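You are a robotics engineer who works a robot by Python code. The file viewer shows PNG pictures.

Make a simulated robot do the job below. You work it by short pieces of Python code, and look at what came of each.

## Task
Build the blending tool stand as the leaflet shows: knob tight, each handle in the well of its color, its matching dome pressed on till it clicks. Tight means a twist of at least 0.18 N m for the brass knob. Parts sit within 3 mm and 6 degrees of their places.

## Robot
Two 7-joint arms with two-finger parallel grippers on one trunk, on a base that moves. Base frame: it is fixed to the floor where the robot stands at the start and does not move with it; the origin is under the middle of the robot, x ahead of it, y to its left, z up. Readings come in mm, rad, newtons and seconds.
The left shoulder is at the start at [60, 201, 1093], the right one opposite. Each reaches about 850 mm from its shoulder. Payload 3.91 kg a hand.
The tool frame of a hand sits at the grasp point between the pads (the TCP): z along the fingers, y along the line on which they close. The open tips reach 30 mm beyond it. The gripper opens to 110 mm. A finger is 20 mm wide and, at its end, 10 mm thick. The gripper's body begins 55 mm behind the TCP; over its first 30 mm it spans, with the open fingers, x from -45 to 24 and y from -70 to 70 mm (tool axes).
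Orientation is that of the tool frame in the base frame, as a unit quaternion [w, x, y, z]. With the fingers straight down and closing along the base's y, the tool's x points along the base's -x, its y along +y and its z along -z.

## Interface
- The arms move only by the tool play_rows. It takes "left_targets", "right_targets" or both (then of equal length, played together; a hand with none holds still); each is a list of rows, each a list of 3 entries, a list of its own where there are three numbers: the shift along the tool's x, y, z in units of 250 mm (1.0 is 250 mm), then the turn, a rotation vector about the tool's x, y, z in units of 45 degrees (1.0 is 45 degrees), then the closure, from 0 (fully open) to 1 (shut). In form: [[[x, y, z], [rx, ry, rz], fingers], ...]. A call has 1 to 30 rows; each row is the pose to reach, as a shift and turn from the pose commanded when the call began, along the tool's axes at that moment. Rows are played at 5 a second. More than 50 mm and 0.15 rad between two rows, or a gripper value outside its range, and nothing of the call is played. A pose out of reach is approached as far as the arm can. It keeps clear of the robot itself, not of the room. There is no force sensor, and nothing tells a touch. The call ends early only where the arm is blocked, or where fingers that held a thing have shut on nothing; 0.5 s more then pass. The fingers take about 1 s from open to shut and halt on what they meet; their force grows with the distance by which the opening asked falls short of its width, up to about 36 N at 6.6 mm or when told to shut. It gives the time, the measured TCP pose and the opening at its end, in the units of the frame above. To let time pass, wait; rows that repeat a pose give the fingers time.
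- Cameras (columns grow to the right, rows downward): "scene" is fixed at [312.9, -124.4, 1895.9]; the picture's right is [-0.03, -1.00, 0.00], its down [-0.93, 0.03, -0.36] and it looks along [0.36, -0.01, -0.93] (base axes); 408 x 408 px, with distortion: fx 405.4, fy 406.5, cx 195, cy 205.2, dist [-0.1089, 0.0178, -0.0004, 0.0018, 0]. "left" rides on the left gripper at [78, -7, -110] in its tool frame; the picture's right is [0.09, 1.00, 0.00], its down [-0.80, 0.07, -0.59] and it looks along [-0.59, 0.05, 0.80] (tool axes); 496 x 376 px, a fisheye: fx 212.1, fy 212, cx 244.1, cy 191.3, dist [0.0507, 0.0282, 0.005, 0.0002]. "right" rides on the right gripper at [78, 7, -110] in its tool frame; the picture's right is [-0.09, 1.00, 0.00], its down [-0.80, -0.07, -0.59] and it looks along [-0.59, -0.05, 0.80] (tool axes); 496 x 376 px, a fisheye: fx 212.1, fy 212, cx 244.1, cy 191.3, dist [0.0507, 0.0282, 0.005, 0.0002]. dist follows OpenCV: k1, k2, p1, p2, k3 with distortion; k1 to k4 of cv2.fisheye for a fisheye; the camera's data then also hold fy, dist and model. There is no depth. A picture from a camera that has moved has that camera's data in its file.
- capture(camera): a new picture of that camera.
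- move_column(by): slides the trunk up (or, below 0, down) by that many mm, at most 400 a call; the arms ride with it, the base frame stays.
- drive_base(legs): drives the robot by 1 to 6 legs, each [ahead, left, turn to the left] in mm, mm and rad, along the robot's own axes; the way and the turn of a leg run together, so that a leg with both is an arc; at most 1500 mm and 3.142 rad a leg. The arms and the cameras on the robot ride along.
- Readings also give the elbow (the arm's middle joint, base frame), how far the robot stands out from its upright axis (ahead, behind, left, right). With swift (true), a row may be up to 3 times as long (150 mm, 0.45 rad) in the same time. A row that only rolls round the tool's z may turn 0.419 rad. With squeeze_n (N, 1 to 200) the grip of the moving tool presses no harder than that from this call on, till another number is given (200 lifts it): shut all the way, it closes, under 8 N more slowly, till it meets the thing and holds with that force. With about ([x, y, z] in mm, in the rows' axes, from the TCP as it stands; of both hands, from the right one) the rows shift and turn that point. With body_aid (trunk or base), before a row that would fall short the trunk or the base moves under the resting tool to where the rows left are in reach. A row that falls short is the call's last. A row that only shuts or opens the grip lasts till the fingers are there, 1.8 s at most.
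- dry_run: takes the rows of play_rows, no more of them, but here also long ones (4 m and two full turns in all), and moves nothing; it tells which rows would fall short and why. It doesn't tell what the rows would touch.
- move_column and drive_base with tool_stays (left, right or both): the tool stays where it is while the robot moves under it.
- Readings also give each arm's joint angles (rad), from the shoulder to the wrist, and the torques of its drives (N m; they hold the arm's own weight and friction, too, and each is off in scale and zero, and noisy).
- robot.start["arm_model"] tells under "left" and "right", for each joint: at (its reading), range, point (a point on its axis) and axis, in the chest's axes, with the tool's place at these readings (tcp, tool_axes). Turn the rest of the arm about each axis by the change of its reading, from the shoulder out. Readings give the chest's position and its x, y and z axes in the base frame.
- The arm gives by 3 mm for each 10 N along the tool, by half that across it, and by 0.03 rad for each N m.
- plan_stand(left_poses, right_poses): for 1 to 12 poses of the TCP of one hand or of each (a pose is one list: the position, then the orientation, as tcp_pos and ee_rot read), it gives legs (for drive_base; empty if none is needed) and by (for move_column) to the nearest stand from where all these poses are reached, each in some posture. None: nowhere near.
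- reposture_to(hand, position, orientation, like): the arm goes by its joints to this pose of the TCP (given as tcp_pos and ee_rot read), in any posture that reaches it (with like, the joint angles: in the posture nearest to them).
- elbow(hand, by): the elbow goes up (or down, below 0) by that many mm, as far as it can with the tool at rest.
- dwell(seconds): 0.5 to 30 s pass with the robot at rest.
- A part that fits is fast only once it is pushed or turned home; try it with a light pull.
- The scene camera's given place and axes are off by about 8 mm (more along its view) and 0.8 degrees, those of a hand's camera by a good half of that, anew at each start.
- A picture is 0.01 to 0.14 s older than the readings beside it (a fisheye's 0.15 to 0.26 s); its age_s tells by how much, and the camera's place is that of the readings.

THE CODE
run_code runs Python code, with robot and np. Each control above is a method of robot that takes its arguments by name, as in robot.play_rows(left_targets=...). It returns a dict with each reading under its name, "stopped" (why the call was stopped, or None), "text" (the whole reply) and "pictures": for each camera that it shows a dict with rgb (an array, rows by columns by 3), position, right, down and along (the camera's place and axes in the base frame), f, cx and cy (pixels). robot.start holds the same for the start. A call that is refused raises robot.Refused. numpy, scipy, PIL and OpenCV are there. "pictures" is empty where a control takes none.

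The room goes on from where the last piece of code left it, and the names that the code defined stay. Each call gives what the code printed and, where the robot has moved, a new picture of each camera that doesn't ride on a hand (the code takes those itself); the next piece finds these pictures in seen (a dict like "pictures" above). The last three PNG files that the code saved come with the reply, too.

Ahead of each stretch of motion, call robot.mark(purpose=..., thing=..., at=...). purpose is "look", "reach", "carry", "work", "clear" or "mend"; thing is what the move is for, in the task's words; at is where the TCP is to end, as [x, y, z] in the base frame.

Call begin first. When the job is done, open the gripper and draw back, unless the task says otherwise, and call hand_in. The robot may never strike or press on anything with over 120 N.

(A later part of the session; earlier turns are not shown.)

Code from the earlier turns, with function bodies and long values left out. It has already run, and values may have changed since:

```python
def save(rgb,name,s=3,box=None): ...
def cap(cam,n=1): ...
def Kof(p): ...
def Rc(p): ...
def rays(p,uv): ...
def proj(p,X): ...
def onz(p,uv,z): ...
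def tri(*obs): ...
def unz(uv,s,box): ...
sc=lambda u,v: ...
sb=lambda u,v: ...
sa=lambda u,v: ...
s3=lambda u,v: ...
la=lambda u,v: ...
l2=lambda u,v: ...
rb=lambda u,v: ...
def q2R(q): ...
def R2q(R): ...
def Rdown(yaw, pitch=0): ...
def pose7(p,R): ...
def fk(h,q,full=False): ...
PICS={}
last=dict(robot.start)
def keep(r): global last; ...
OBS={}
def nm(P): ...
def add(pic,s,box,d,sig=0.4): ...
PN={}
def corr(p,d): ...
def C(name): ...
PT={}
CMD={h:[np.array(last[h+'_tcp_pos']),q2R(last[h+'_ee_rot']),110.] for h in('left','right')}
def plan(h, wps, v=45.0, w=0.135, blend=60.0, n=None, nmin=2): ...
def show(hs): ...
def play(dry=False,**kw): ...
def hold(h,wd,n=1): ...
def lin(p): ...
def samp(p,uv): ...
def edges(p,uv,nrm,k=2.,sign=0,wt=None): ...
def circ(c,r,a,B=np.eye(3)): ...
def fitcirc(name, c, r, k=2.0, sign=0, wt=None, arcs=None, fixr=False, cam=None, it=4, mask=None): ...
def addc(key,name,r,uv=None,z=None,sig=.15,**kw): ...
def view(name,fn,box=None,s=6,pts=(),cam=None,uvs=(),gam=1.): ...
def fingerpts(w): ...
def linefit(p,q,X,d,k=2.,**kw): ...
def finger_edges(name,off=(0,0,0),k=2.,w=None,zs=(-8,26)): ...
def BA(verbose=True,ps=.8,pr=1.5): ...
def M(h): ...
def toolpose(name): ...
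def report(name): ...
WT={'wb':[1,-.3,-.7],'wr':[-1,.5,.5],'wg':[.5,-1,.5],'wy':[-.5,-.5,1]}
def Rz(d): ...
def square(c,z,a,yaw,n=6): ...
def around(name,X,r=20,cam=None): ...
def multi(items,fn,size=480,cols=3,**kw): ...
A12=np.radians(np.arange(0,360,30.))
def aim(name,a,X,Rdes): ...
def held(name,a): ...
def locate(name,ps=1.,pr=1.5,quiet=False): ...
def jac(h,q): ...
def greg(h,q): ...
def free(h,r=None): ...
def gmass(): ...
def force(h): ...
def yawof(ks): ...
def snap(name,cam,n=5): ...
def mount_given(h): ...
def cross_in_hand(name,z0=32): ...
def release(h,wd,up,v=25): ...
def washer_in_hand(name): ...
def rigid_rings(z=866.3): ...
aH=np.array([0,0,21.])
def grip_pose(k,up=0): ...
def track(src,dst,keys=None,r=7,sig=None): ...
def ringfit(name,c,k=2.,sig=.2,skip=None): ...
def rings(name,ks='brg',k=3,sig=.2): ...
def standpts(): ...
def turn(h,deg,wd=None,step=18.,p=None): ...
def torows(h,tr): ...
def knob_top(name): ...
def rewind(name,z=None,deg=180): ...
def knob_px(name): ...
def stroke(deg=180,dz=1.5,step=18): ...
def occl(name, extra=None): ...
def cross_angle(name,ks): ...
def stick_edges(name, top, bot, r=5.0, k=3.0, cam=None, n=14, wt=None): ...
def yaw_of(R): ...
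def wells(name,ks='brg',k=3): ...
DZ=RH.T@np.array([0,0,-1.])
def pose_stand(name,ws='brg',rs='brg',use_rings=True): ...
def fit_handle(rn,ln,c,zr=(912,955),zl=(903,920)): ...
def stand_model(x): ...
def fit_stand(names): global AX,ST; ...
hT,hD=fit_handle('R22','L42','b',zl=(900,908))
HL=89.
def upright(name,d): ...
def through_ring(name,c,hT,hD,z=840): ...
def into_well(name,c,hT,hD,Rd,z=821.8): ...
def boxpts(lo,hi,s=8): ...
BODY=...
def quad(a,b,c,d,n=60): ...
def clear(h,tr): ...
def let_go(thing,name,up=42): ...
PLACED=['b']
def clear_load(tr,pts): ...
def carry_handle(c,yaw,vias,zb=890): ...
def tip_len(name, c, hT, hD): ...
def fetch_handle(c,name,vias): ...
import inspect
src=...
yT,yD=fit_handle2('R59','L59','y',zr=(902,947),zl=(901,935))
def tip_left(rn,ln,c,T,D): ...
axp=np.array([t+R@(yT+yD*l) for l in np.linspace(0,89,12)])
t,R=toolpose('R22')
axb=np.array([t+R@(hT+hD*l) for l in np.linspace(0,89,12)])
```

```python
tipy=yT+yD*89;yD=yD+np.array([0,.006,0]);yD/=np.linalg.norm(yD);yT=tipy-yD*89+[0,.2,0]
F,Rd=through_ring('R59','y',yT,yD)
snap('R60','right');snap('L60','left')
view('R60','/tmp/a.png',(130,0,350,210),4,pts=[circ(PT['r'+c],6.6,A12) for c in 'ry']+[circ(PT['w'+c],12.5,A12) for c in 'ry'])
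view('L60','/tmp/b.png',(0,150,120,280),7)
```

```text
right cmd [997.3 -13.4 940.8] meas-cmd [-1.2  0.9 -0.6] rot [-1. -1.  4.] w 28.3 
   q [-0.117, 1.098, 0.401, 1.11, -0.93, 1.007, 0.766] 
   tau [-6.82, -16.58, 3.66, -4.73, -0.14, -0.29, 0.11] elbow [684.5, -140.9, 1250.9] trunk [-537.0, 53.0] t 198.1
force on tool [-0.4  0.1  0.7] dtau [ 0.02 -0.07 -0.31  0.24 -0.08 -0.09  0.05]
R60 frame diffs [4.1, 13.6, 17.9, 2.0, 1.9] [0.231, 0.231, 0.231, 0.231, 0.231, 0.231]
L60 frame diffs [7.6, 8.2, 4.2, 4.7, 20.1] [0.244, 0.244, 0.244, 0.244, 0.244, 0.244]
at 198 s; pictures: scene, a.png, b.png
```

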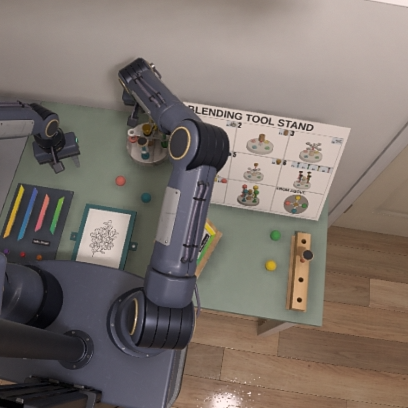

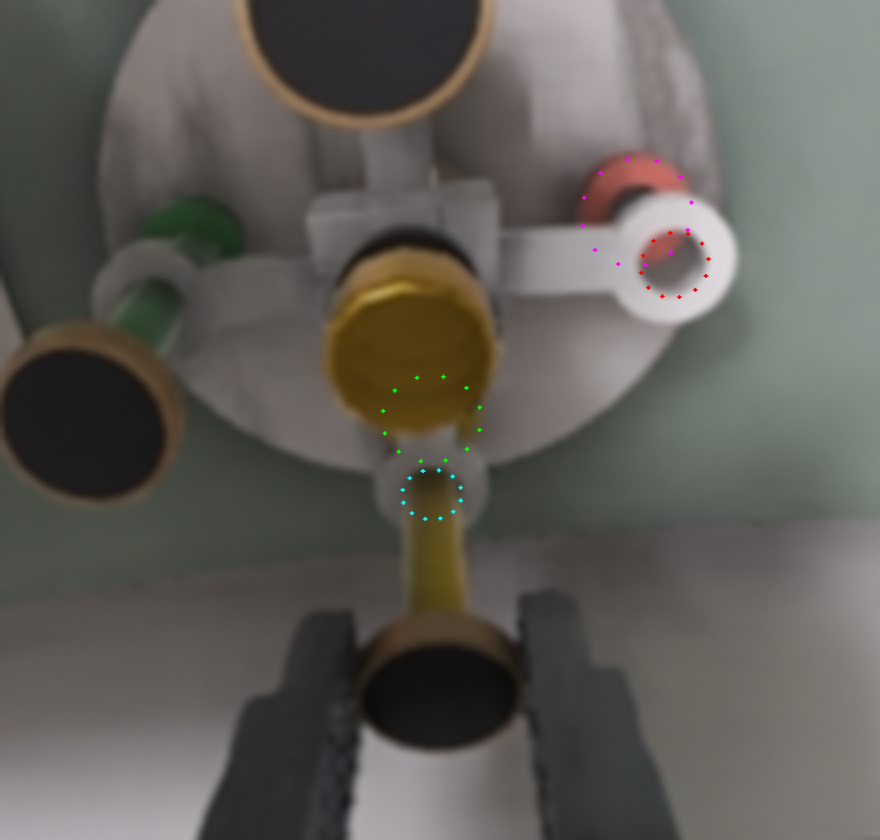

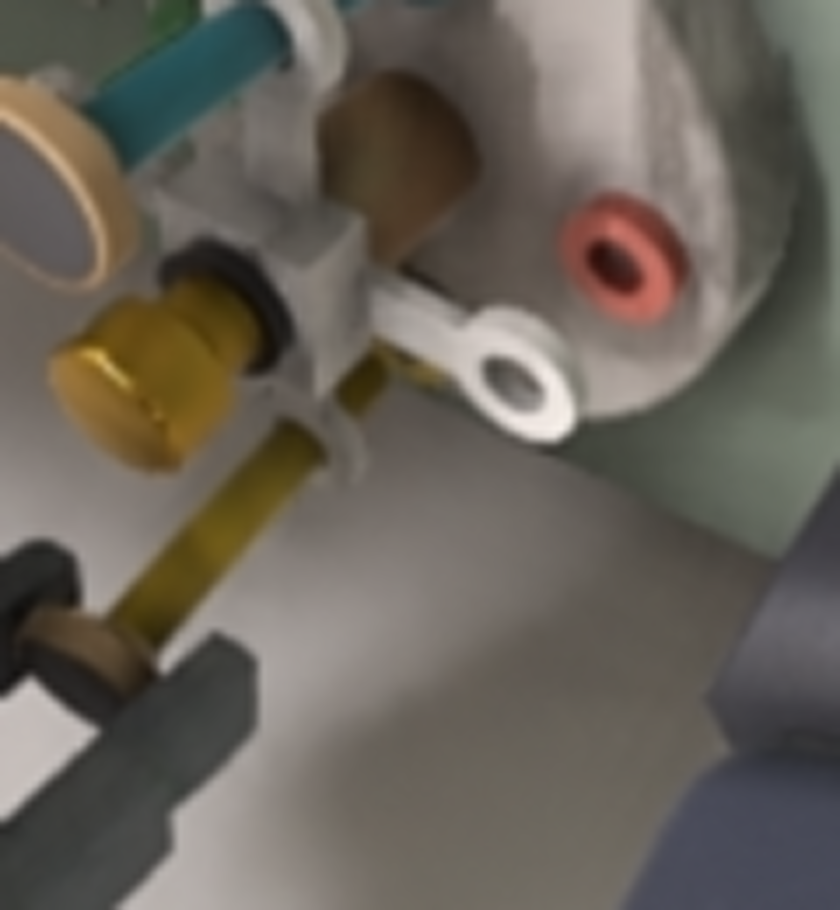

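```python
rings('R60','yr');wells('R60','r');locate('R60')
rings('L60','r');wells('L60','r');PN['L60']=PN['L59']
T2,D2=fit_handle2('R60','L60','y',zr=(872,895),zl=(872,910));print(T2.round(2),D2.round(3),yT.round(2),yD.round(3))
print(held('R60',yT+yD*89).round(2),held('R60',T2+D2*89).round(2),PT['wy'],PT['ry'])
X=(PT['ry'][:2]*.3+PT['wy'][:2]*.7);p,R=aim('R60',yT+yD*HL,np.r_[X,822.8],Rd);print(p-CMD['right'][0])
```

```text
ry R60 [999.41 -14.06 864.63] bias -0.45 med 0.11 63 / 75
rr R60 [961.45  44.67 864.63] bias -0.45 med 0.16 73 / 73
wr R60 [961.   45.1 829.6] r 12.55 rms 0.19 32
loc R60 [ 0.2  1.1 -0.7 -0.3 -0.1 -0. ] {'wr': [-0.1, 0.1], 'rr': [0.2, -0.1], 'ry': [-0.1, 0.1]}
R60 est [995.9 -13.2 941.5] est-read [-0.2 -0.7  1.3] [-2. -3.  0.] est-cmd [-1.4  0.1  0.7] [-2. -4.  4.]
rr L60 [963.44  45.59 864.63] bias -0.28 med 0.16 62 / 62
wr L60 [963.8  44.9 829.6] r 12.55 rms 0.32 66
R60 n 14 dia 11.32 res [ 0.  -0.1 -0.1 -0.   0.   0.   0.1  0.1  0.   0.   0.  -0.1 -0.2  0. ]
L60 n 14 dia 10.88 res [-0.  -0.1 -0.1 -0.  -0.   0.   0.1  0.1  0.1  0.1  0.1  0.   0.   0.2]
top [1000.75  -14.01  929.  ] slope mrad [7.1 1. ] at z900 [1000.54  -14.04  900.  ] ring [1000.53  -14.34  864.63]
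[-1.46  0.05 13.32] [ 0.27  -0.01   0.963] [-1.76 -0.25 13.72] [ 0.257 -0.011  0.966]
[1001.62  -14.75  839.7 ] [1000.11  -14.1   840.01] [1000.633  -13.845  829.6  ] [1000.528  -14.344  864.635]
[ -0.394   0.33  -16.858]
at 198 s; pictures: none, as the robot has not moved
```

```python
yT=(yT+T2)/2;yD=(yD+D2)/2
F=into_well('R60','y',yT,yD,Rd,z=822.8)
snap('R61','right');snap('L61','left')
view('L61','/tmp/b.png',(0,150,120,280),7,gam=.7)
```

```text
[  0.358   0.007 -17.018]
right cmd [997.6 -13.4 923.8] meas-cmd [-0.1 -0.2  2.3] rot [-2.  2.  4.] w 28.3 
   q [-0.112, 1.126, 0.391, 1.1, -0.932, 0.991, 0.764] 
   tau [-6.38, -14.34, 2.65, -4.0, -0.11, 0.02, 0.11] elbow [686.4, -142.2, 1242.2] trunk [-537.0, 53.0] t 199.4
force on tool [0.1 0.5 3.6] dtau [ 0.49  2.38 -0.98  0.65  0.02  0.3   0.  ]
R61 frame diffs [7.6, 11.7, 1.8, 5.1, 16.3] [0.211, 0.211, 0.211, 0.211, 0.211, 0.211]
L61 frame diffs [11.1, 4.4, 7.2, 2.6, 2.1] [0.223, 0.223, 0.223, 0.223, 0.223, 0.223]
at 199 s; pictures: scene, b.png
```

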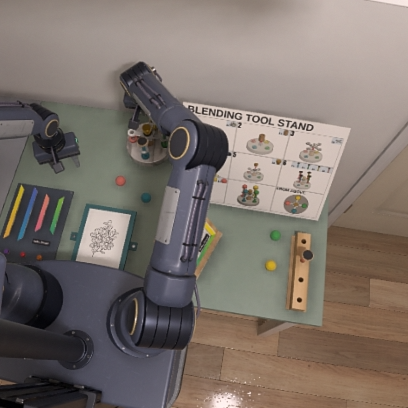

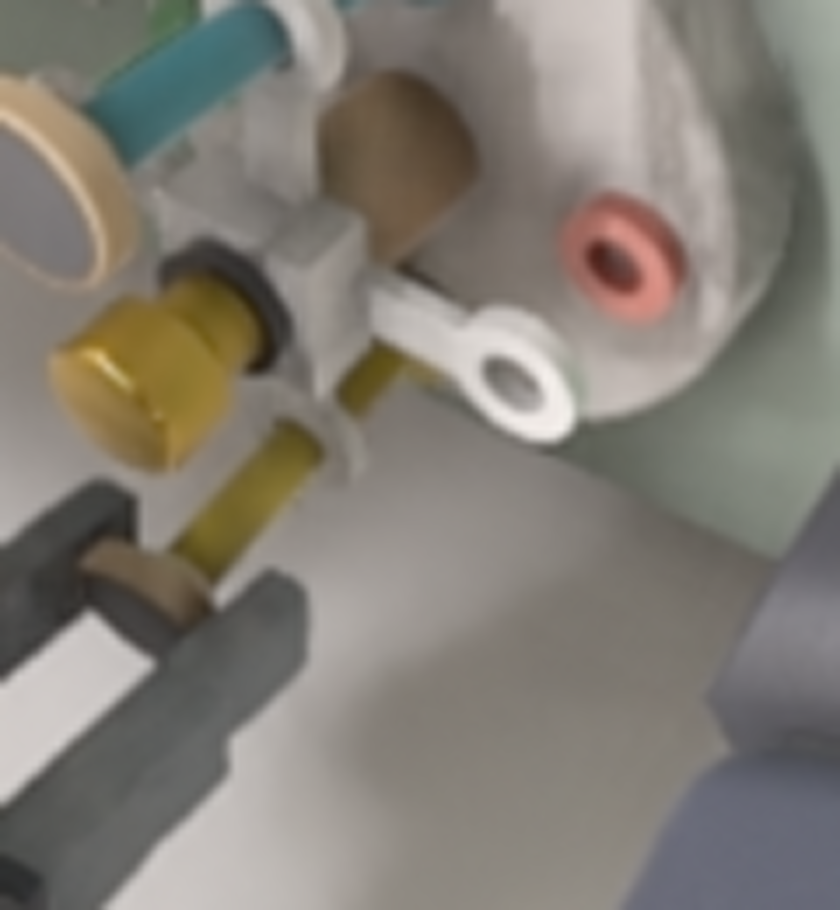

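```python
rings('R61','yr');wells('R61','r');locate('R61');PN['L61']=PN['L59']
T2,D2=fit_handle2('R61','L61','y',zr=(872,882),zl=(872,895));top=held('R61',T2);print(T2.round(2),top.round(2))
if top[2]<915.3:
    let_go('yellow handle','62');PLACED.append('y')
    view('R62','/tmp/a.png',(130,0,350,210),4,pts=[circ(np.r_[PT['w'+c][:2],913.3],13.3,A12) for c in 'bgy'])
```

```text
ry R61 [1001.15  -13.93  864.63] bias -0.72 med 0.2 61 / 76
rr R61 [963.09  45.54 864.63] bias -0.69 med 0.19 72 / 74
wr R61 [962.2  45.8 829.6] r 12.55 rms 0.28 30
loc R61 [-0.6 -0.4 -0.3 -0.3 -0.  -0.5] {'wr': [-0.1, 0.3], 'rr': [0.0, -0.2], 'ry': [0.0, 0.1]}
R61 est [996.7 -13.5 926.1] est-read [-0.8  0.1 -0. ] [-3. -4.  0.] est-cmd [-1.  -0.1  2.3] [-4. -2.  5.]
R61 n 14 dia 11.28 res [ 0.1  0.1  0.1 -0.1 -0.1 -0.1 -0.1 -0.   0.   0.   0.   0.   0.  -0. ]
L61 n 14 dia 10.93 res [ 0.  -0.1 -0.1 -0.1 -0.  -0.  -0.   0.1  0.2  0.2  0.1  0.2  0.1  0.1]
top [1000.93  -14.13  914.09] slope mrad [ 6.8 -1.4] at z900 [1000.83  -14.11  900.  ] ring [1000.53  -14.34  864.63]
[-1.1   0.08 12.69] [1000.93  -14.13  914.09]
right cmd [997.6 -13.4 965.8] meas-cmd [-0.5  1.5  1.3] rot [-4.  2.  4.] w 47.4 
   q [-0.12, 1.077, 0.438, 1.075, -0.922, 1.079, 0.742] 
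   tau [-7.07, -16.85, 4.02, -5.08, 0.01, -0.15, 0.04] elbow [680.4, -143.2, 1256.0] trunk [-537.0, 53.0] t 201.4
R62 frame diffs [1.6, 5.2, 13.7, 16.5, 23.7] [0.238, 0.238, 0.238, 0.238, 0.238, 0.238]
L62 frame diffs [9.8, 15.3, 6.0, 8.5, 1.7] [0.217, 0.217, 0.217, 0.217, 0.217, 0.217]
at 201 s; pictures: scene, a.png
```

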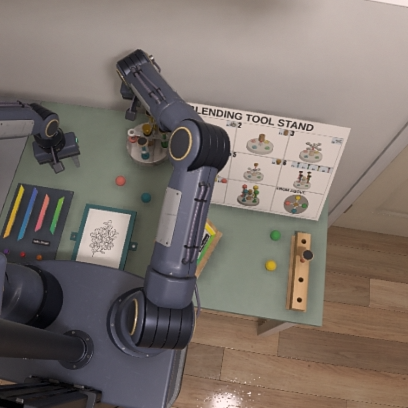

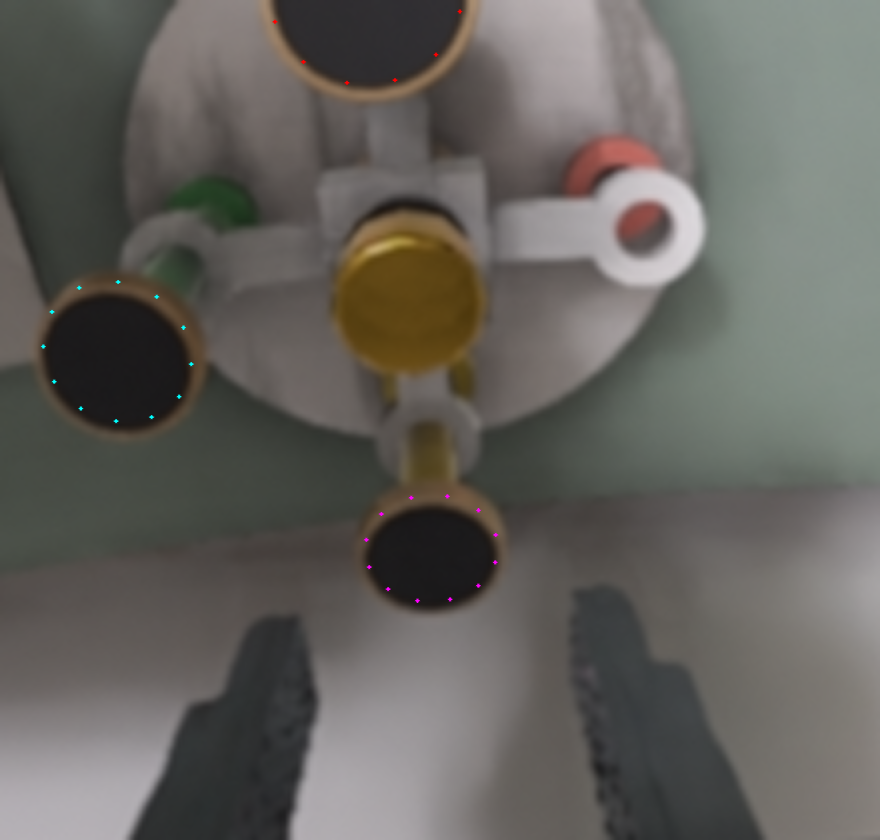

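```python
rings('R62','yr');wells('R62','r');locate('R62')
for c in 'bgy':
    ch,r,rms,_=fitcirc('R62',np.r_[PT['w'+c][:2],913.3],13.3,sign=1,k=3,mask=lambda uv:uv[:,1]>3);print(c,(ch-PT['w'+c]).round(1),round(r,2),round(rms,2))
fetch_handle('r','R63',vias=[(880,-40,1065,.9),(770,-150,1060,.6)])
snap('R64','right')
t,R=toolpose('R64');ch,r,rms,_=fitcirc('R64',t+R@(aH-DZ*4),13.2,sign=1,k=3);print((R.T@(ch-t)).round(2),r)
view('R63','/tmp/a.png',(130,0,400,210),4);view('R64','/tmp/b.png',(130,0,400,210),4)
```

```text
ry R62 [1002.32  -14.45  864.63] bias -0.83 med 0.12 54 / 76
rr R62 [964.09  45.75 864.63] bias -0.81 med 0.24 73 / 73
wr R62 [962.9  46.  829.6] r 12.55 rms 0.22 25
loc R62 [-0.6 -1.9  0.3 -0.   0.1 -0.9] {'wr': [-0.2, 0.3], 'rr': [-0.1, -0.3], 'ry': [0.2, 0.0]}
R62 est [996.7 -13.1 964.6] est-read [-0.4 -1.2 -2.5] [-1. -2.  0.] est-cmd [-1.   0.2 -1.1] [-5. -0.  5.]
b [-0.3  0.  83.7] 13.28 0.04
g [ 0.3 -0.6 83.7] 13.21 0.12
y [ 0.2 -0.7 83.7] 13.27 0.08
clearance {'leaf': 25, 'easel': 60, 'other': 102, 'wall': 37}
right cmd [ 566.3 -426.5  946. ] meas-cmd [0.1 0.  1.5] rot [-3. -2.  2.] w 47.4 
   q [1.066, 0.227, 0.086, 1.918, 0.028, 0.56, -1.059] 
   tau [-2.35, -11.84, 1.34, -4.16, 0.14, -0.22, 0.11] elbow [395.7, -244.8, 1377.4] trunk [-537.0, 53.0] t 206.4
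R63 frame diffs [7.8, 14.4, 6.8, 21.6, 3.7] [0.224, 0.224, 0.224, 0.224, 0.224, 0.224]
rh R63 [ 570.5 -426.4  890.7] r 12.94 rms 0.11 72
loc R63 [-1.1  0.1  0.  -0.  -0.2 -0. ] {'rh': [-0.0, 0.0]}
R63 est [ 566.  -428.4  945.6] est-read [-0.4 -1.9 -1.9] [-0.  1.  3.] est-cmd [-0.3 -1.9 -0.4] [-3. -0.  5.]
right cmd [ 565.2 -424.7  906. ] meas-cmd [-0.7  1.4  1.7] rot [ 4. -6. -1.] w 28.6 
   q [1.096, 0.319, 0.093, 1.944, 0.049, 0.45, -1.096] 
   tau [-2.07, -12.26, 1.68, -3.63, 0.22, -0.15, 0.04] elbow [404.7, -270.0, 1364.6] trunk [-537.0, 53.0] t 209.0
force on tool [-0.3 -0.1 -0.3] dtau [ 0.34  0.08  0.32 -0.15  0.1   0.05 -0.07]
R64 frame diffs [17.6, 10.7, 30.9, 20.5, 4.8] [0.233, 0.233, 0.233, 0.233, 0.233, 0.233]
[-1.89  0.26 17.37] 13.370140695351832
at 209 s; pictures: scene, a.png, b.png
```

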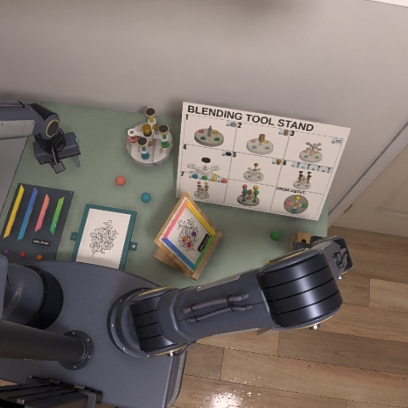

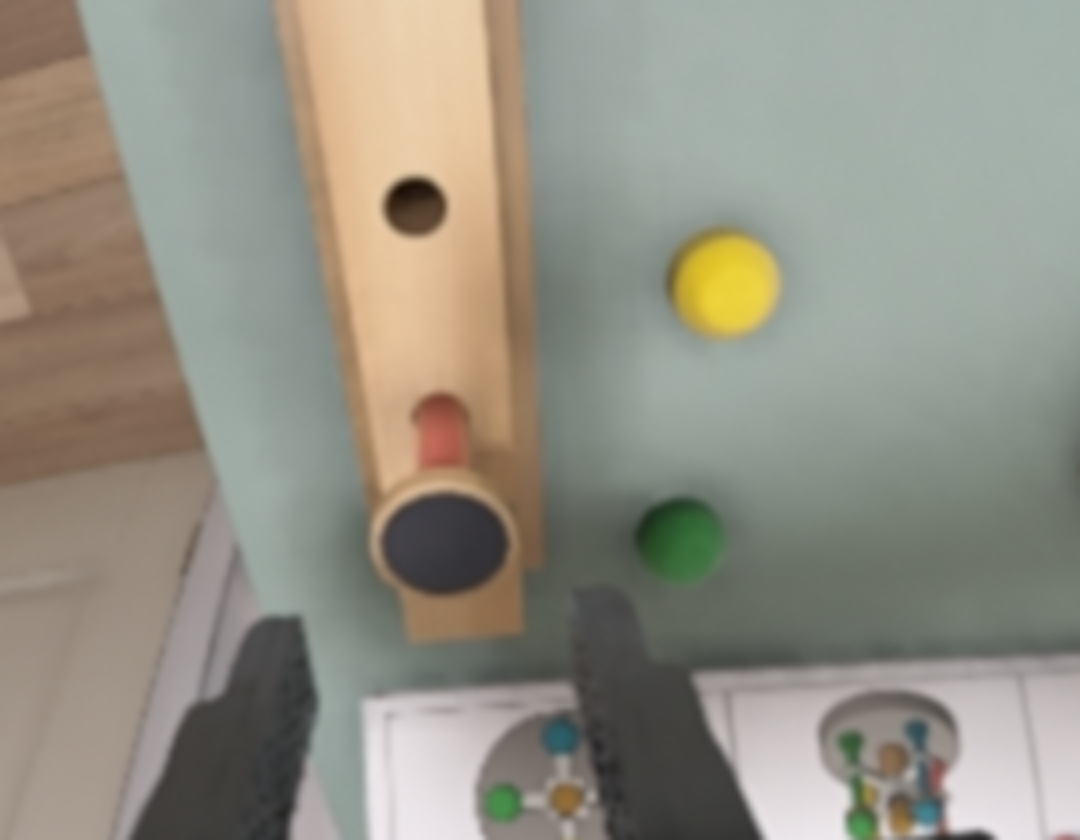

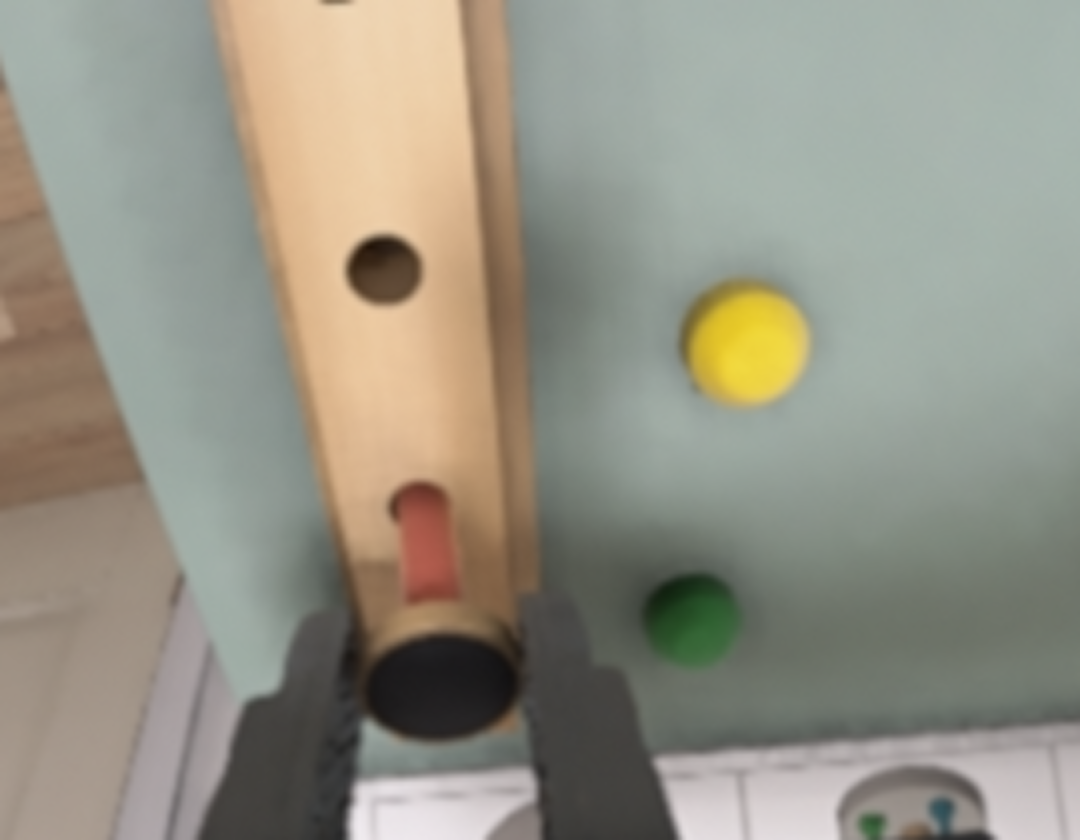

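```python
for yaw in (-40,-25,-11,0,10,25):
    R=Rdown(yaw,15);print(yaw,end=' ');clear('right',[(np.r_[PT['wr'][:2],z]-R@(aH+DZ*87),R,0) for z in (823,860,890,950)])
print(BODY.min(0),BODY.max(0),last['left_elbow'],last['left_joint angles'])
```

```text
-40 clearance {'leaf': 82, 'easel': 206, 'other': 3, 'wall': 55}
-25 clearance {'leaf': 81, 'easel': 199, 'other': 9, 'wall': 71}
-11 clearance {'leaf': 83, 'easel': 195, 'other': 23, 'wall': 89}
0 clearance {'leaf': 74, 'easel': 175, 'other': 29, 'wall': 76}
10 clearance {'leaf': 66, 'easel': 162, 'other': 38, 'wall': 64}
25 clearance {'leaf': 60, 'easel': 155, 'other': 45, 'wall': 49}
[ -52.  -78. -255.] [108.  78.  30.] [678.6, 324.9, 1363.7] [-0.286, 0.672, -0.23, 1.873, -0.335, 0.67, 0.822]
at 209 s; pictures: none, as the robot has not moved
```

```python
carry_handle('r',5,vias=[(770,-145,1078,.5),(865,-20,1078,.85)])
snap('R65','right');snap('L65','left')
view('R65','/tmp/a.png',(110,10,340,210),4,pts=[circ(PT['r'+c],6.6,A12) for c in 'r']+[circ(PT['w'+c],12.5,A12) for c in 'rb']+[circ(np.r_[PT['w'+c][:2],913.3],13.3,A12) for c in 'bgy'])
view('L65','/tmp/b.png',(0,100,170,300),5,pts=[circ(PT['r'+c],6.6,A12) for c in 'brgy'])
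```

```text
clearance {'leaf': 51, 'easel': 72, 'other': 38, 'wall': 68}
load clearance {'leaf': 43, 'easel': 65, 'stand': 31}
dry 22 every row is in reach
right cmd [957.5  43.5 997.3] meas-cmd [-0.6  2.2  1. ] rot [ 1. -0. -1.] w 28.6 
   q [-0.157, 0.984, 0.52, 1.236, -0.918, 1.072, 0.613] 
   tau [-5.98, -16.11, 4.63, -4.76, 0.05, -0.22, 0.02] elbow [663.7, -140.6, 1283.2] trunk [-537.0, 53.0] t 214.3
R65 frame diffs [10.2, 18.8, 8.4, 11.4, 11.8] [0.21, 0.21, 0.21, 0.21, 0.21, 0.21]
L65 frame diffs [20.9, 20.9, 11.5, 14.9, 16.4] [0.222, 0.222, 0.222, 0.222, 0.222, 0.222]
at 215 s; pictures: scene, a.png, b.png
```

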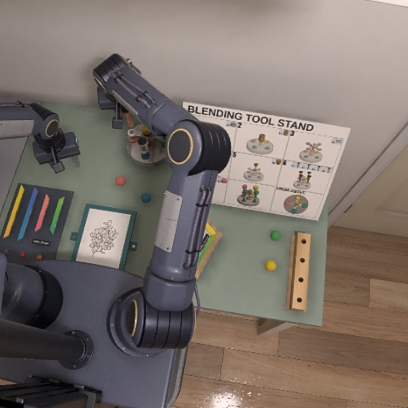

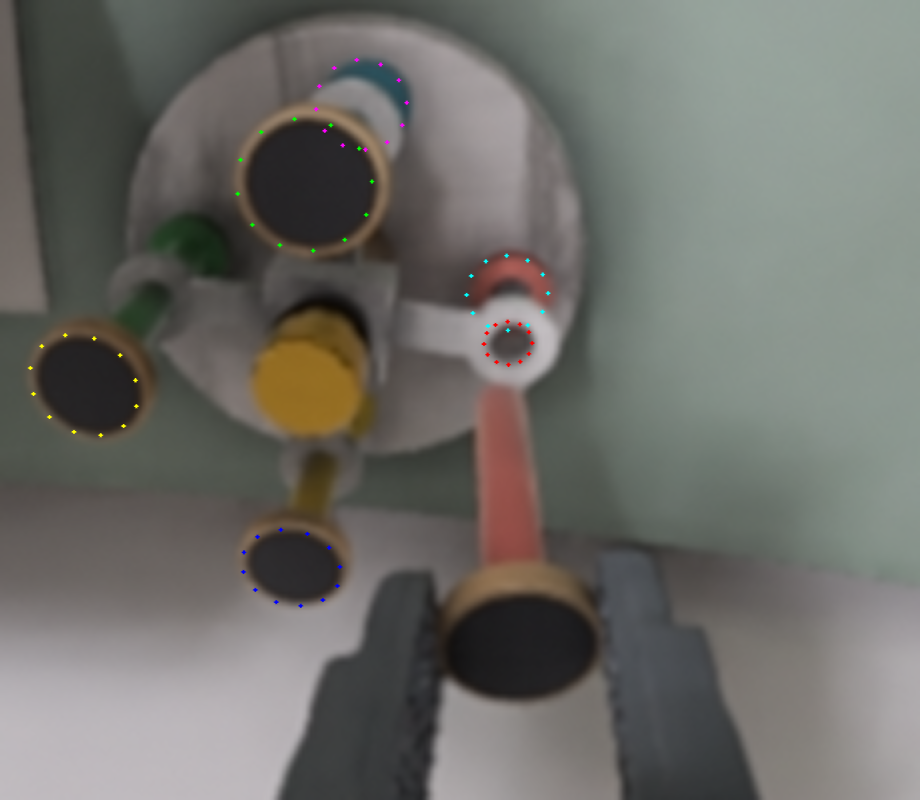

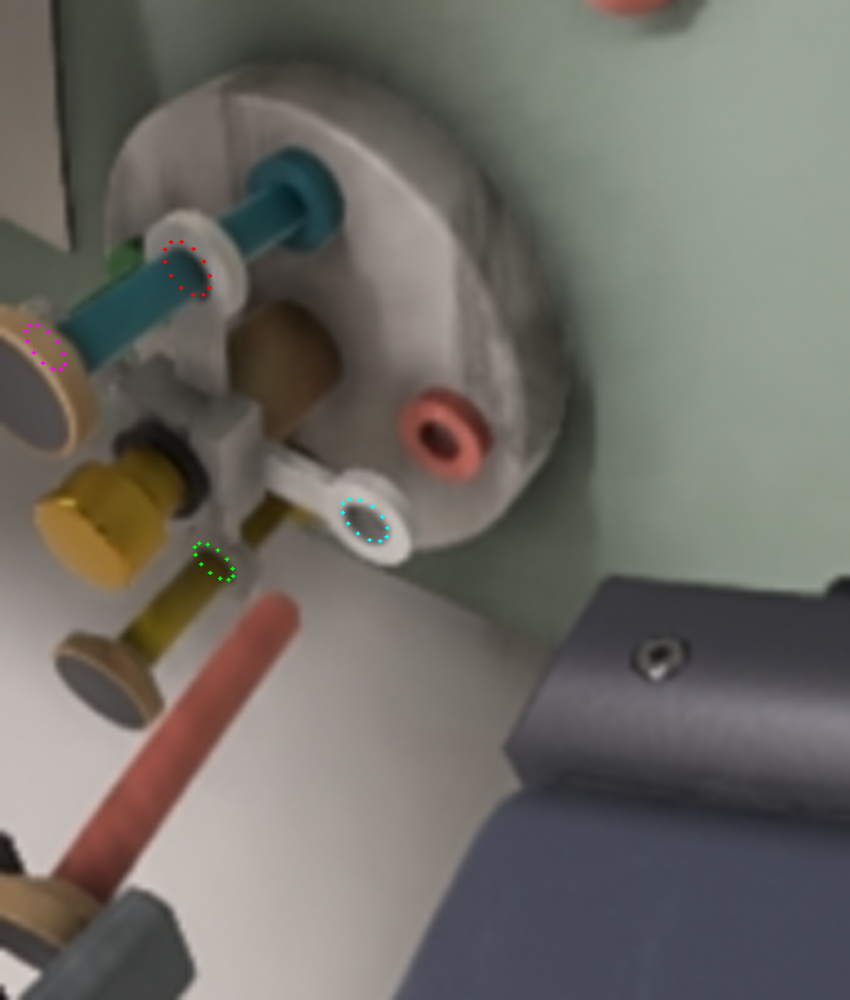

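```python
for c in 'bgy':
    ch,r,rms,_=fitcirc('R62',np.r_[PT['w'+c][:2],913.3],13.3,sign=1,k=3,mask=lambda uv:uv[:,1]>3);PT['t'+c]=ch;OBS['t'+c]={'R62':(proj(C('R62'),ch)[0],.2)}
def heads(name,ks,sig=.3,mask=None):
    for c in ks: addc('t'+c,name,13.3,sign=1,k=3,sig=sig,mask=mask or (lambda uv:(uv[:,1]>3)&(uv[:,0]>3)))
rings('R65','r');wells('R65','r');heads('R65','bgy');locate('R65')
PN['L65']=PN['L59'];rings('L65','r');wells('L65','r')
rT,rD=fit_handle2('R65','L65','r',zr=(900,945),zl=(900,955))
print(rT.round(2),rD.round(4),tip_len('R65','r',rT,rD),tip_left('R65','L65','r',rT,rD))
```

```text
rr R65 [962.38  46.26 864.63] bias -0.56 med 0.1 65 / 69
wr R65 [961.8  46.6 829.6] r 12.55 rms 0.12 41
tb R65 [902.5   7.7 913.3] r 12.96 rms 0.07 72
tg R65 [941.9 -51.5 913.3] r 12.93 rms 0.09 72
ty R65 [1000.4  -12.8  913.3] r 12.88 rms 0.08 72
loc R65 [-1.1  0.5 -0.9  0.2 -0.5 -0.4] {'wr': [-0.1, -0.0], 'rr': [0.1, -0.1], 'tb': [0.1, 0.1], 'tg': [-0.1, 0.0], 'ty': [-0.1, 0.1]}
R65 est [956.5  44.  999.8] est-read [-0.3 -1.7  1.4] [1. 1. 3.] est-cmd [-1.   0.5  2.5] [2. 1. 2.]
rr L65 [961.78  45.42 864.63] bias -0.27 med 0.12 62 / 62
wr L65 [962.2  44.7 829.6] r 12.55 rms 0.33 70
R65 n 14 dia 11.85 res [-0.2 -0.1 -0.   0.2  0.2  0.1  0.2  0.1  0.  -0.1 -0.1 -0.1  0.1  0. ]
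L65 n 14 dia 11.37 res [-0.   0.1  0.   0.1  0.1 -0.  -0.  -0.1 -0.1  0.  -0.  -0.  -0.1 -0. ]
top [963.54  44.91 982.76] slope mrad [-1. 41.] at z900 [963.62  41.52 900.  ] ring [962.2   45.08 864.63]
[-2.45  0.14 18.27] [ 0.26  -0.046  0.965] (array([88.8, 88.9, 88.7]), array([90.7, 89.9, 89.3]), np.float64(0.46976947768892513)) (array([91.713]), array([91.825]), np.float64(0.7871075995196882))
at 215 s; pictures: none, as the robot has not moved
```

```python
F,Rd=through_ring('R65','r',rT,rD)
snap('R66','right');snap('L66','left');PN['L66']=PN['L59']
rings('R66','r');wells('R66','r');heads('R66','bgy');locate('R66')
T2,D2=fit_handle2('R66','L66','r',zr=(872,895),zl=(872,905));print(T2.round(2),D2.round(3),rT.round(2),rD.round(3))
print(held('R66',rT+rD*89).round(2),held('R66',T2+D2*89).round(2),PT['wr'],PT['rr'])
view('R66','/tmp/a.png',(80,0,350,210),4,pts=[circ(PT['r'+c],6.6,A12) for c in 'r']+[circ(PT['w'+c],12.5,A12) for c in 'r'])
view('L66','/tmp/b.png',(0,150,120,280),7,pts=[[held('R66',T2+D2*l) for l in np.linspace(40,99.4,7)],PT['wr']])
```

```text
right cmd [956.   43.  943.5] meas-cmd [-0.9  1.  -2.1] rot [-3.  0. -0.] w 28.6 
   q [-0.105, 1.052, 0.504, 1.3, -0.974, 0.941, 0.66] 
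   tau [-6.36, -15.71, 4.2, -4.86, -0.15, -0.08, 0.06] elbow [674.6, -146.2, 1260.1] trunk [-537.0, 53.0] t 217.0
force on tool [-0.4  0.9  0.1] dtau [ 0.12  0.21 -0.47 -0.49 -0.14  0.17 -0.  ]
R66 frame diffs [13.3, 6.1, 5.2, 4.0, 10.4] [0.227, 0.227, 0.227, 0.227, 0.227, 0.227]
L66 frame diffs [4.3, 3.3, 7.1, 18.9, 13.6] [0.239, 0.239, 0.239, 0.239, 0.239, 0.239]
rr R66 [961.29  44.24 864.63] bias -0.29 med 0.08 56 / 68
wr R66 [960.5  44.3 829.6] r 12.55 rms 0.46 49
tb R66 [901.7   6.8 913.3] r 12.88 rms 0.07 72
tg R66 [940.4 -51.6 913.3] r 12.85 rms 0.11 72
ty R66 [997.6 -14.1 913.3] r 12.69 rms 0.14 54
loc R66 [ 0.6  1.8 -2.3  0.   1.4 -0.4] {'wr': [0.1, 0.2], 'rr': [0.1, -0.3], 'tb': [-0.3, 0.2], 'tg': [-0.2, -0.1], 'ty': [0.3, 0.1]}
R66 est [953.9  42.4 944.5] est-read [-1.2 -1.6  3.1] [-1.  0.  2.] est-cmd [-2.1 -0.6  1.1] [-4.  1.  2.]
R66 n 14 dia 11.14 res [ 0.   0.   0.   0.   0.  -0.1 -0.1 -0.1 -0.1 -0.1  0.1  0.1  0.1  0.2]
L66 n 14 dia 11.55 res [-0.1 -0.   0.  -0.  -0.   0.  -0.  -0.1  0.   0.1  0.   0.1  0.  -0.1]
top [959.87  43.74 928.53] slope mrad [-33.9  -4.2] at z900 [960.84  43.86 900.  ] ring [962.2   45.08 864.63]
[-1.7   0.14 17.06] [ 0.226 -0.039  0.973] [-2.45  0.14 18.27] [ 0.259 -0.047  0.965]
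[960.92  43.32 838.55] [962.88  44.12 839.58] [961.698  45.181 829.6  ] [962.198  45.076 864.635]
at 217 s; pictures: scene, a.png, b.png
```

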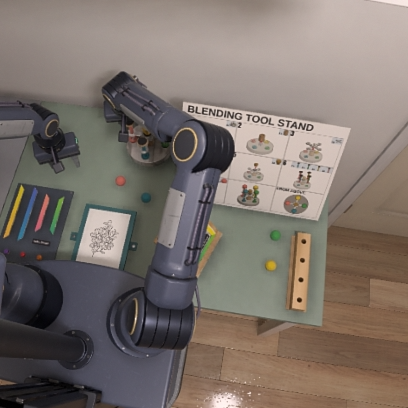

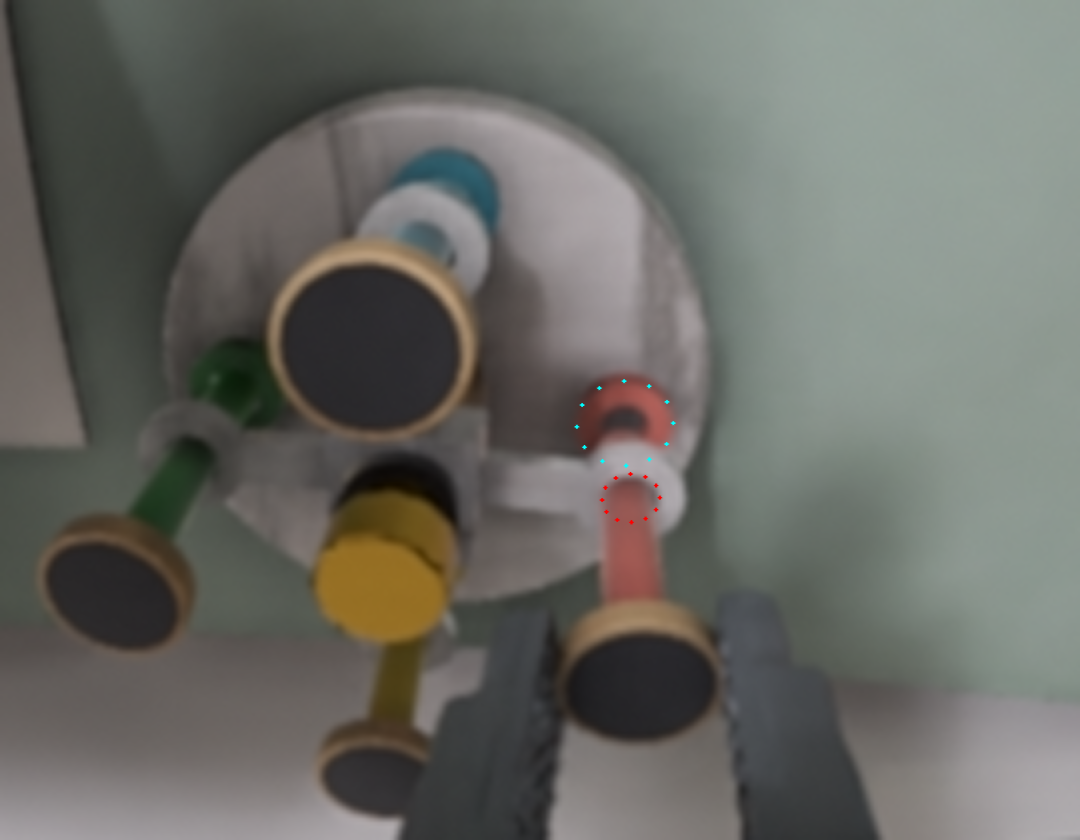

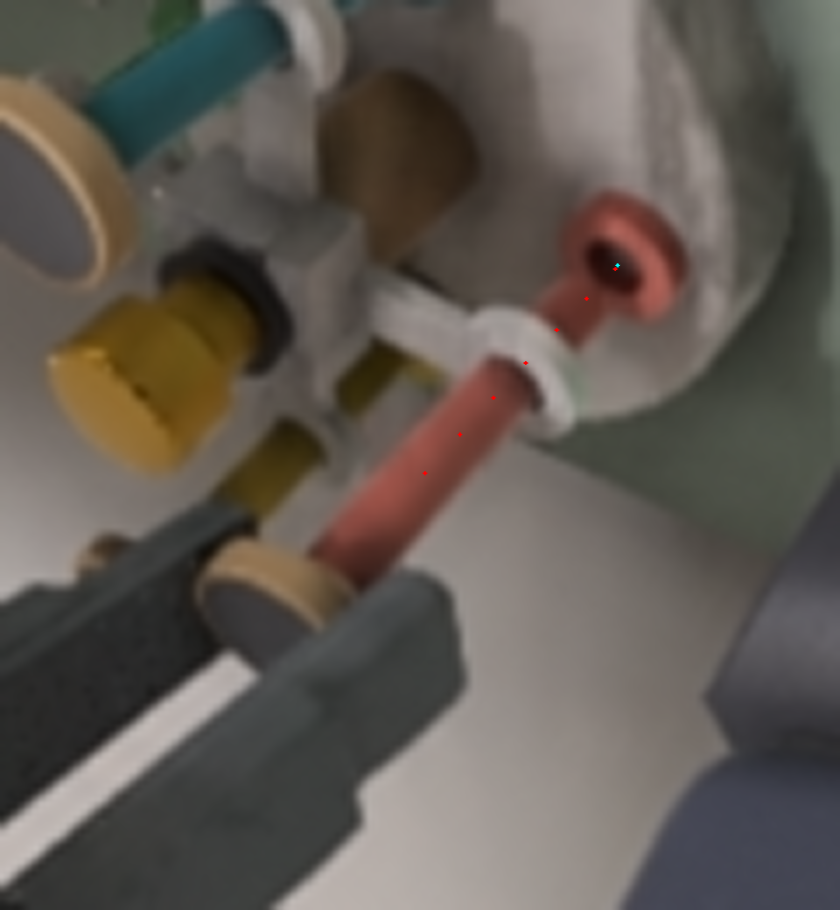

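```python
rT_=(rT+T2)/2;rD_=rD*.65+D2*.35
F=into_well('R66','r',rT_,rD_,Rd,z=822.6)
snap('R67','right');snap('L67','left');PN['L67']=PN['L59']
rings('R67','r');wells('R67','r');heads('R67','bg');locate('R67')
T2,D2=fit_handle2('R67','L67','r',zr=(872,882),zl=(872,895));top=held('R67',T2);print(T2.round(2),top.round(2))
view('L67','/tmp/b.png',(0,150,120,280),7,gam=.8)
```

```text
[  0.417   0.913 -16.465]
right cmd [956.4  43.9 927. ] meas-cmd [-0.1  0.5  2.6] rot [ 1. -2. -1.] w 28.6 
   q [-0.099, 1.075, 0.494, 1.3, -0.981, 0.908, 0.663] 
   tau [-5.61, -12.97, 3.76, -3.19, 0.23, -0.05, 0.05] elbow [680.0, -148.8, 1256.0] trunk [-537.0, 53.0] t 218.7
force on tool [ 0.3 -1.4  5.1] dtau [ 0.79  2.84 -0.46  1.57  0.37  0.04 -0.01]
R67 frame diffs [5.1, 8.7, 11.0, 9.5, 4.0] [0.239, 0.239, 0.239, 0.239, 0.239, 0.239]
L67 frame diffs [15.2, 8.8, 7.6, 31.3, 2.5] [0.218, 0.218, 0.218, 0.218, 0.218, 0.218]
rr R67 [962.68  44.68 864.63] bias -0.73 med 0.12 50 / 68
wr R67 [961.5  45.1 829.6] r 12.55 rms 0.54 50
tb R67 [903.    6.4 913.3] r 13.18 rms 0.1 72
tg R67 [942.5 -52.9 913.3] r 13.13 rms 0.12 72
loc R67 [ 0.2 -0.1 -1.3 -0.7  0.1  0.6] {'wr': [-0.1, 0.7], 'rr': [0.2, -0.1], 'tb': [-0.1, -0.0], 'tg': [-0.1, -0.2]}
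R67 est [954.8  43.5 930.3] est-read [-1.5 -0.9  0.7] [-2. -1.  2.] est-cmd [-1.6 -0.4  3.3] [-1. -3.  1.]
R67 n 14 dia 11.03 res [ 0.1  0.   0.   0.   0.  -0.  -0.   0.  -0.  -0.  -0.  -0.1 -0.1 -0. ]
L67 n 14 dia 11.7 res [-0.1 -0.1  0.   0.1  0.   0.1  0.1  0.   0.  -0.1 -0.1 -0.2  0.1  0.3]
top [961.67  45.12 913.5 ] slope mrad [-2.2 -7.8] at z900 [961.7   45.22 900.  ] ring [962.2   45.08 864.63]
[-2.34  0.19 18.08] [961.67  45.12 913.5 ]
at 219 s; pictures: scene, b.png
```

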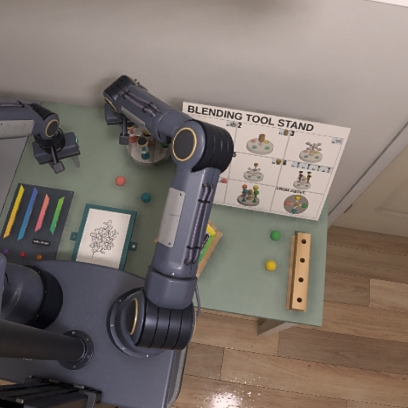

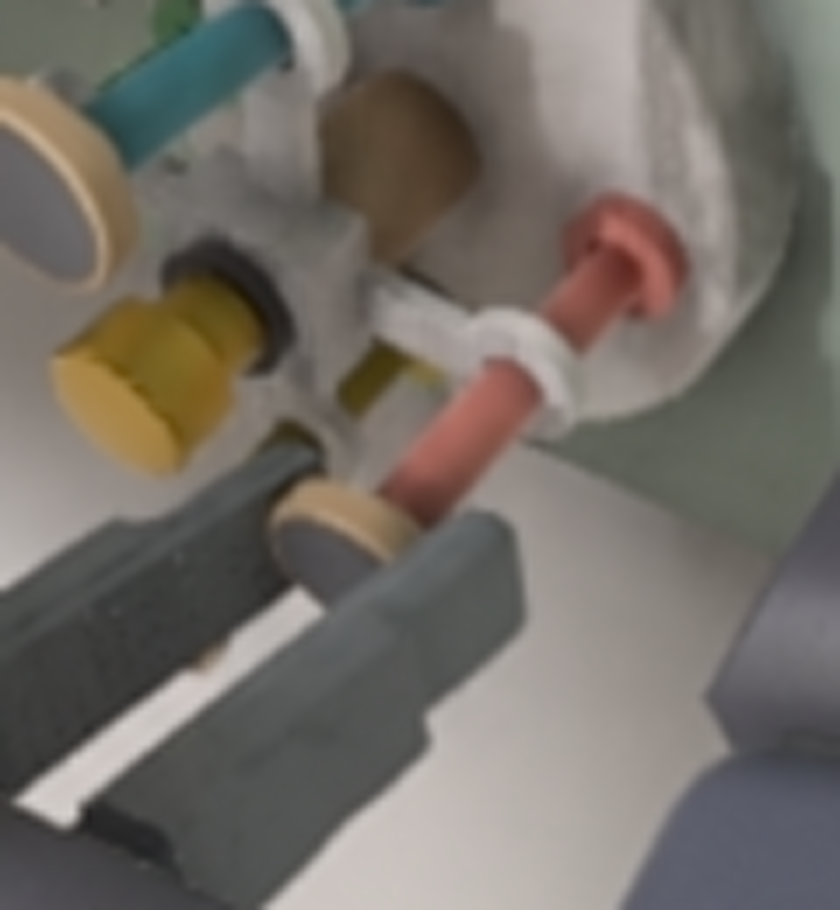

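```python
robot.mark(purpose='clear',thing='red handle',at=(CMD['right'][0]+[0,0,42]).round().tolist())
play(right=release('right',38,[0,0,42],v=20));free('right');snap('R68','right');snap('L68','left');PN['L68']=PN['L59'];PLACED.append('r')
rings('R68','r');wells('R68','r');heads('R68','bgy');locate('R68')
ch,r,rms,_=fitcirc('R68',np.r_[PT['wr'][:2],913.3],13.3,sign=1,k=3);print(ch,r,rms);PT['tr']=ch;OBS['tr']={'R68':(proj(C('R68'),ch)[0],.2)}
view('R68','/tmp/a.png',(80,0,350,210),4,pts=[circ(PT['t'+c],13.3,A12) for c in 'rgby'])
for k in ['ydome','gdome','bdome','rdome']:
    print(k,PT[k].round(1),list(OBS.get(k,{})))
    L=[]
    for n,p in PICS.items():
        if p['cam']=='scene': continue
        q=C(n);d=PT[k]-q['position'];dist=np.linalg.norm(d);u=proj(q,PT[k])[0]
        if 8<u[0]<488 and 8<u[1]<205 and d@q['along']>0: L.append((n,round(dist),round(np.degrees(np.arcsin(-d[2]/dist)))))
    print(L)
```

```text
right cmd [956.4  43.9 969. ] meas-cmd [-0.5  0.6  1. ] rot [ 1.  0. -1.] w 37.7 
   q [-0.115, 1.014, 0.52, 1.279, -0.929, 0.984, 0.628] 
   tau [-6.57, -15.5, 4.75, -4.86, 0.06, -0.19, 0.02] elbow [666.2, -149.3, 1271.7] trunk [-537.0, 53.0] t 220.6
R68 frame diffs [13.1, 1.7, 6.5, 1.7, 20.2] [0.217, 0.217, 0.217, 0.217, 0.217, 0.217]
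L68 frame diffs [9.5, 8.8, 12.4, 6.2, 11.1] [0.229, 0.229, 0.229, 0.229, 0.229, 0.229]
rr R68 [964.69  44.71 864.63] bias -0.5 med 0.14 55 / 68
wr R68 [963.5  44.9 829.6] r 12.55 rms 0.36 41
tb R68 [904.4   5.5 913.3] r 13.31 rms 0.07 72
tg R68 [944.4 -54.7 913.3] r 13.25 rms 0.11 72
ty R68 [1003.9  -15.6  913.3] r 13.23 rms 0.09 55
loc R68 [ 0.3 -2.1 -0.2  0.2 -0.1  0.1] {'wr': [-0.1, 0.3], 'rr': [0.0, -0.1], 'tb': [0.0, -0.0], 'tg': [-0.1, -0.1], 'ty': [0.1, -0.0]}
R68 est [954.3  43.5 968.2] est-read [-1.6 -1.  -1.8] [-0. -2.  2.] est-cmd [-2.1 -0.4 -0.8] [ 0. -1.  1.]
[962.107  45.449 913.3  ] 12.961443486478807 0.07166350008507187
ydome [ 564.6 -345.   805.2] ['S0', 'L0', 'R1', 'R2', 'R10']
[('L0', 678, 40), ('R1', 357, 79), ('R4', 542, 41), ('R10', 213, 57), ('R11', 213, 57), ('R12', 213, 57), ('R13', 176, 49), ('R14', 176, 49), ('R19', 281, 56), ('R20', 281, 56), ('R21', 244, 51), ('R51', 239, 71), ('R52', 203, 68), ('R57', 305, 48), ('R58', 275, 42), ('R63', 251, 64), ('R64', 217, 60)]
gdome [ 651.8 -367.   804. ] ['S0', 'L0', 'L1', 'R1', 'R4']
[('L0', 727, 37), ('L1', 722, 38), ('R1', 381, 67), ('R4', 526, 43), ('L2', 721, 37), ('L3', 721, 37), ('L4', 721, 37), ('R19', 334, 45), ('R20', 334, 45), ('R21', 303, 39), ('R51', 265, 59), ('R52', 233, 54), ('R57', 368, 38), ('R63', 293, 51), ('R64', 265, 45)]
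bdome [775.8   4.6 803.3] ['S0', 'L0', 'L1', 'R4']
[('L1', 483, 66), ('R1', 588, 37), ('R4', 358, 86), ('L2', 481, 66), ('L3', 482, 65), ('L4', 482, 65), ('L11', 251, 51), ('L12', 251, 51), ('L13', 251, 51), ('L14', 252, 51), ('L15', 251, 51), ('R19', 583, 24), ('L16', 251, 51), ('L17', 210, 43), ('L38', 269, 57), ('L39', 278, 54), ('L40', 319, 59), ('L41', 291, 50), ('R20', 583, 24), ('R21', 567, 20), ('L42', 291, 50), ('L43', 291, 49), ('L44', 292, 49), ('L50', 292, 49), ('R53', 344, 55), ('L53', 292, 49), ('R54', 301, 50), ('L54', 292, 49), ('R55', 289, 47), ('R56', 320, 52), ('L56', 292, 49), ('R57', 609, 22), ('R58', 592, 18), ('L59', 291, 49), ('L60', 291, 49), ('L61', 291, 49), ('L62', 292, 49), ('R63', 556, 24), ('R64', 539, 21), ('L65', 291, 49), ('L66', 291, 49), ('L67', 291, 49), ('L68', 291, 49)]
rdome [831.5  82.7 804.3] ['S0', 'L1', 'R4', 'L7']
[('L1', 465, 71), ('R1', 667, 32), ('R4', 370, 75), ('L2', 463, 71), ('L3', 463, 71), ('L4', 463, 71), ('L7', 285, 72), ('L8', 240, 69), ('L10', 271, 71), ('L11', 224, 61), ('L12', 224, 61), ('L13', 224, 61), ('L14', 224, 61), ('L15', 224, 61), ('R19', 671, 20), ('L16', 224, 61), ('L17', 177, 54), ('L18', 273, 61), ('L19', 264, 61), ('L20', 298, 50), ('L21', 301, 49), ('L22', 264, 59), ('L23', 297, 49), ('L24', 263, 59), ('L25', 264, 59), ('L26', 263, 59), ('L27', 263, 59), ('L28', 262, 59), ('L29', 263, 58), ('Lk', 264, 59), ('L30', 264, 58), ('L31', 248, 66), ('L35', 226, 67), ('L36', 242, 68), ('L39', 243, 68), ('L40', 288, 71), ('L41', 255, 60), ('R20', 671, 20), ('R21', 657, 17), ('L42', 255, 60), ('R23', 232, 76), ('L43', 255, 60), ('R24', 218, 75), ('L44', 256, 60), ('L50', 256, 60), ('L53', 256, 60), ('R54', 267, 59), ('L54', 256, 60), ('R55', 253, 56), ('R56', 287, 61), ('L56', 256, 60), ('R57', 697, 19), ('L59',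 255, 60), ('L60', 255, 60), ('L61', 256, 60), ('L62', 256, 60), ('R63', 645, 21), ('L65', 255, 60), ('L66', 255, 60), ('L67', 255, 60), ('L68', 255, 60)]
at 221 s; pictures: scene, a.png
```

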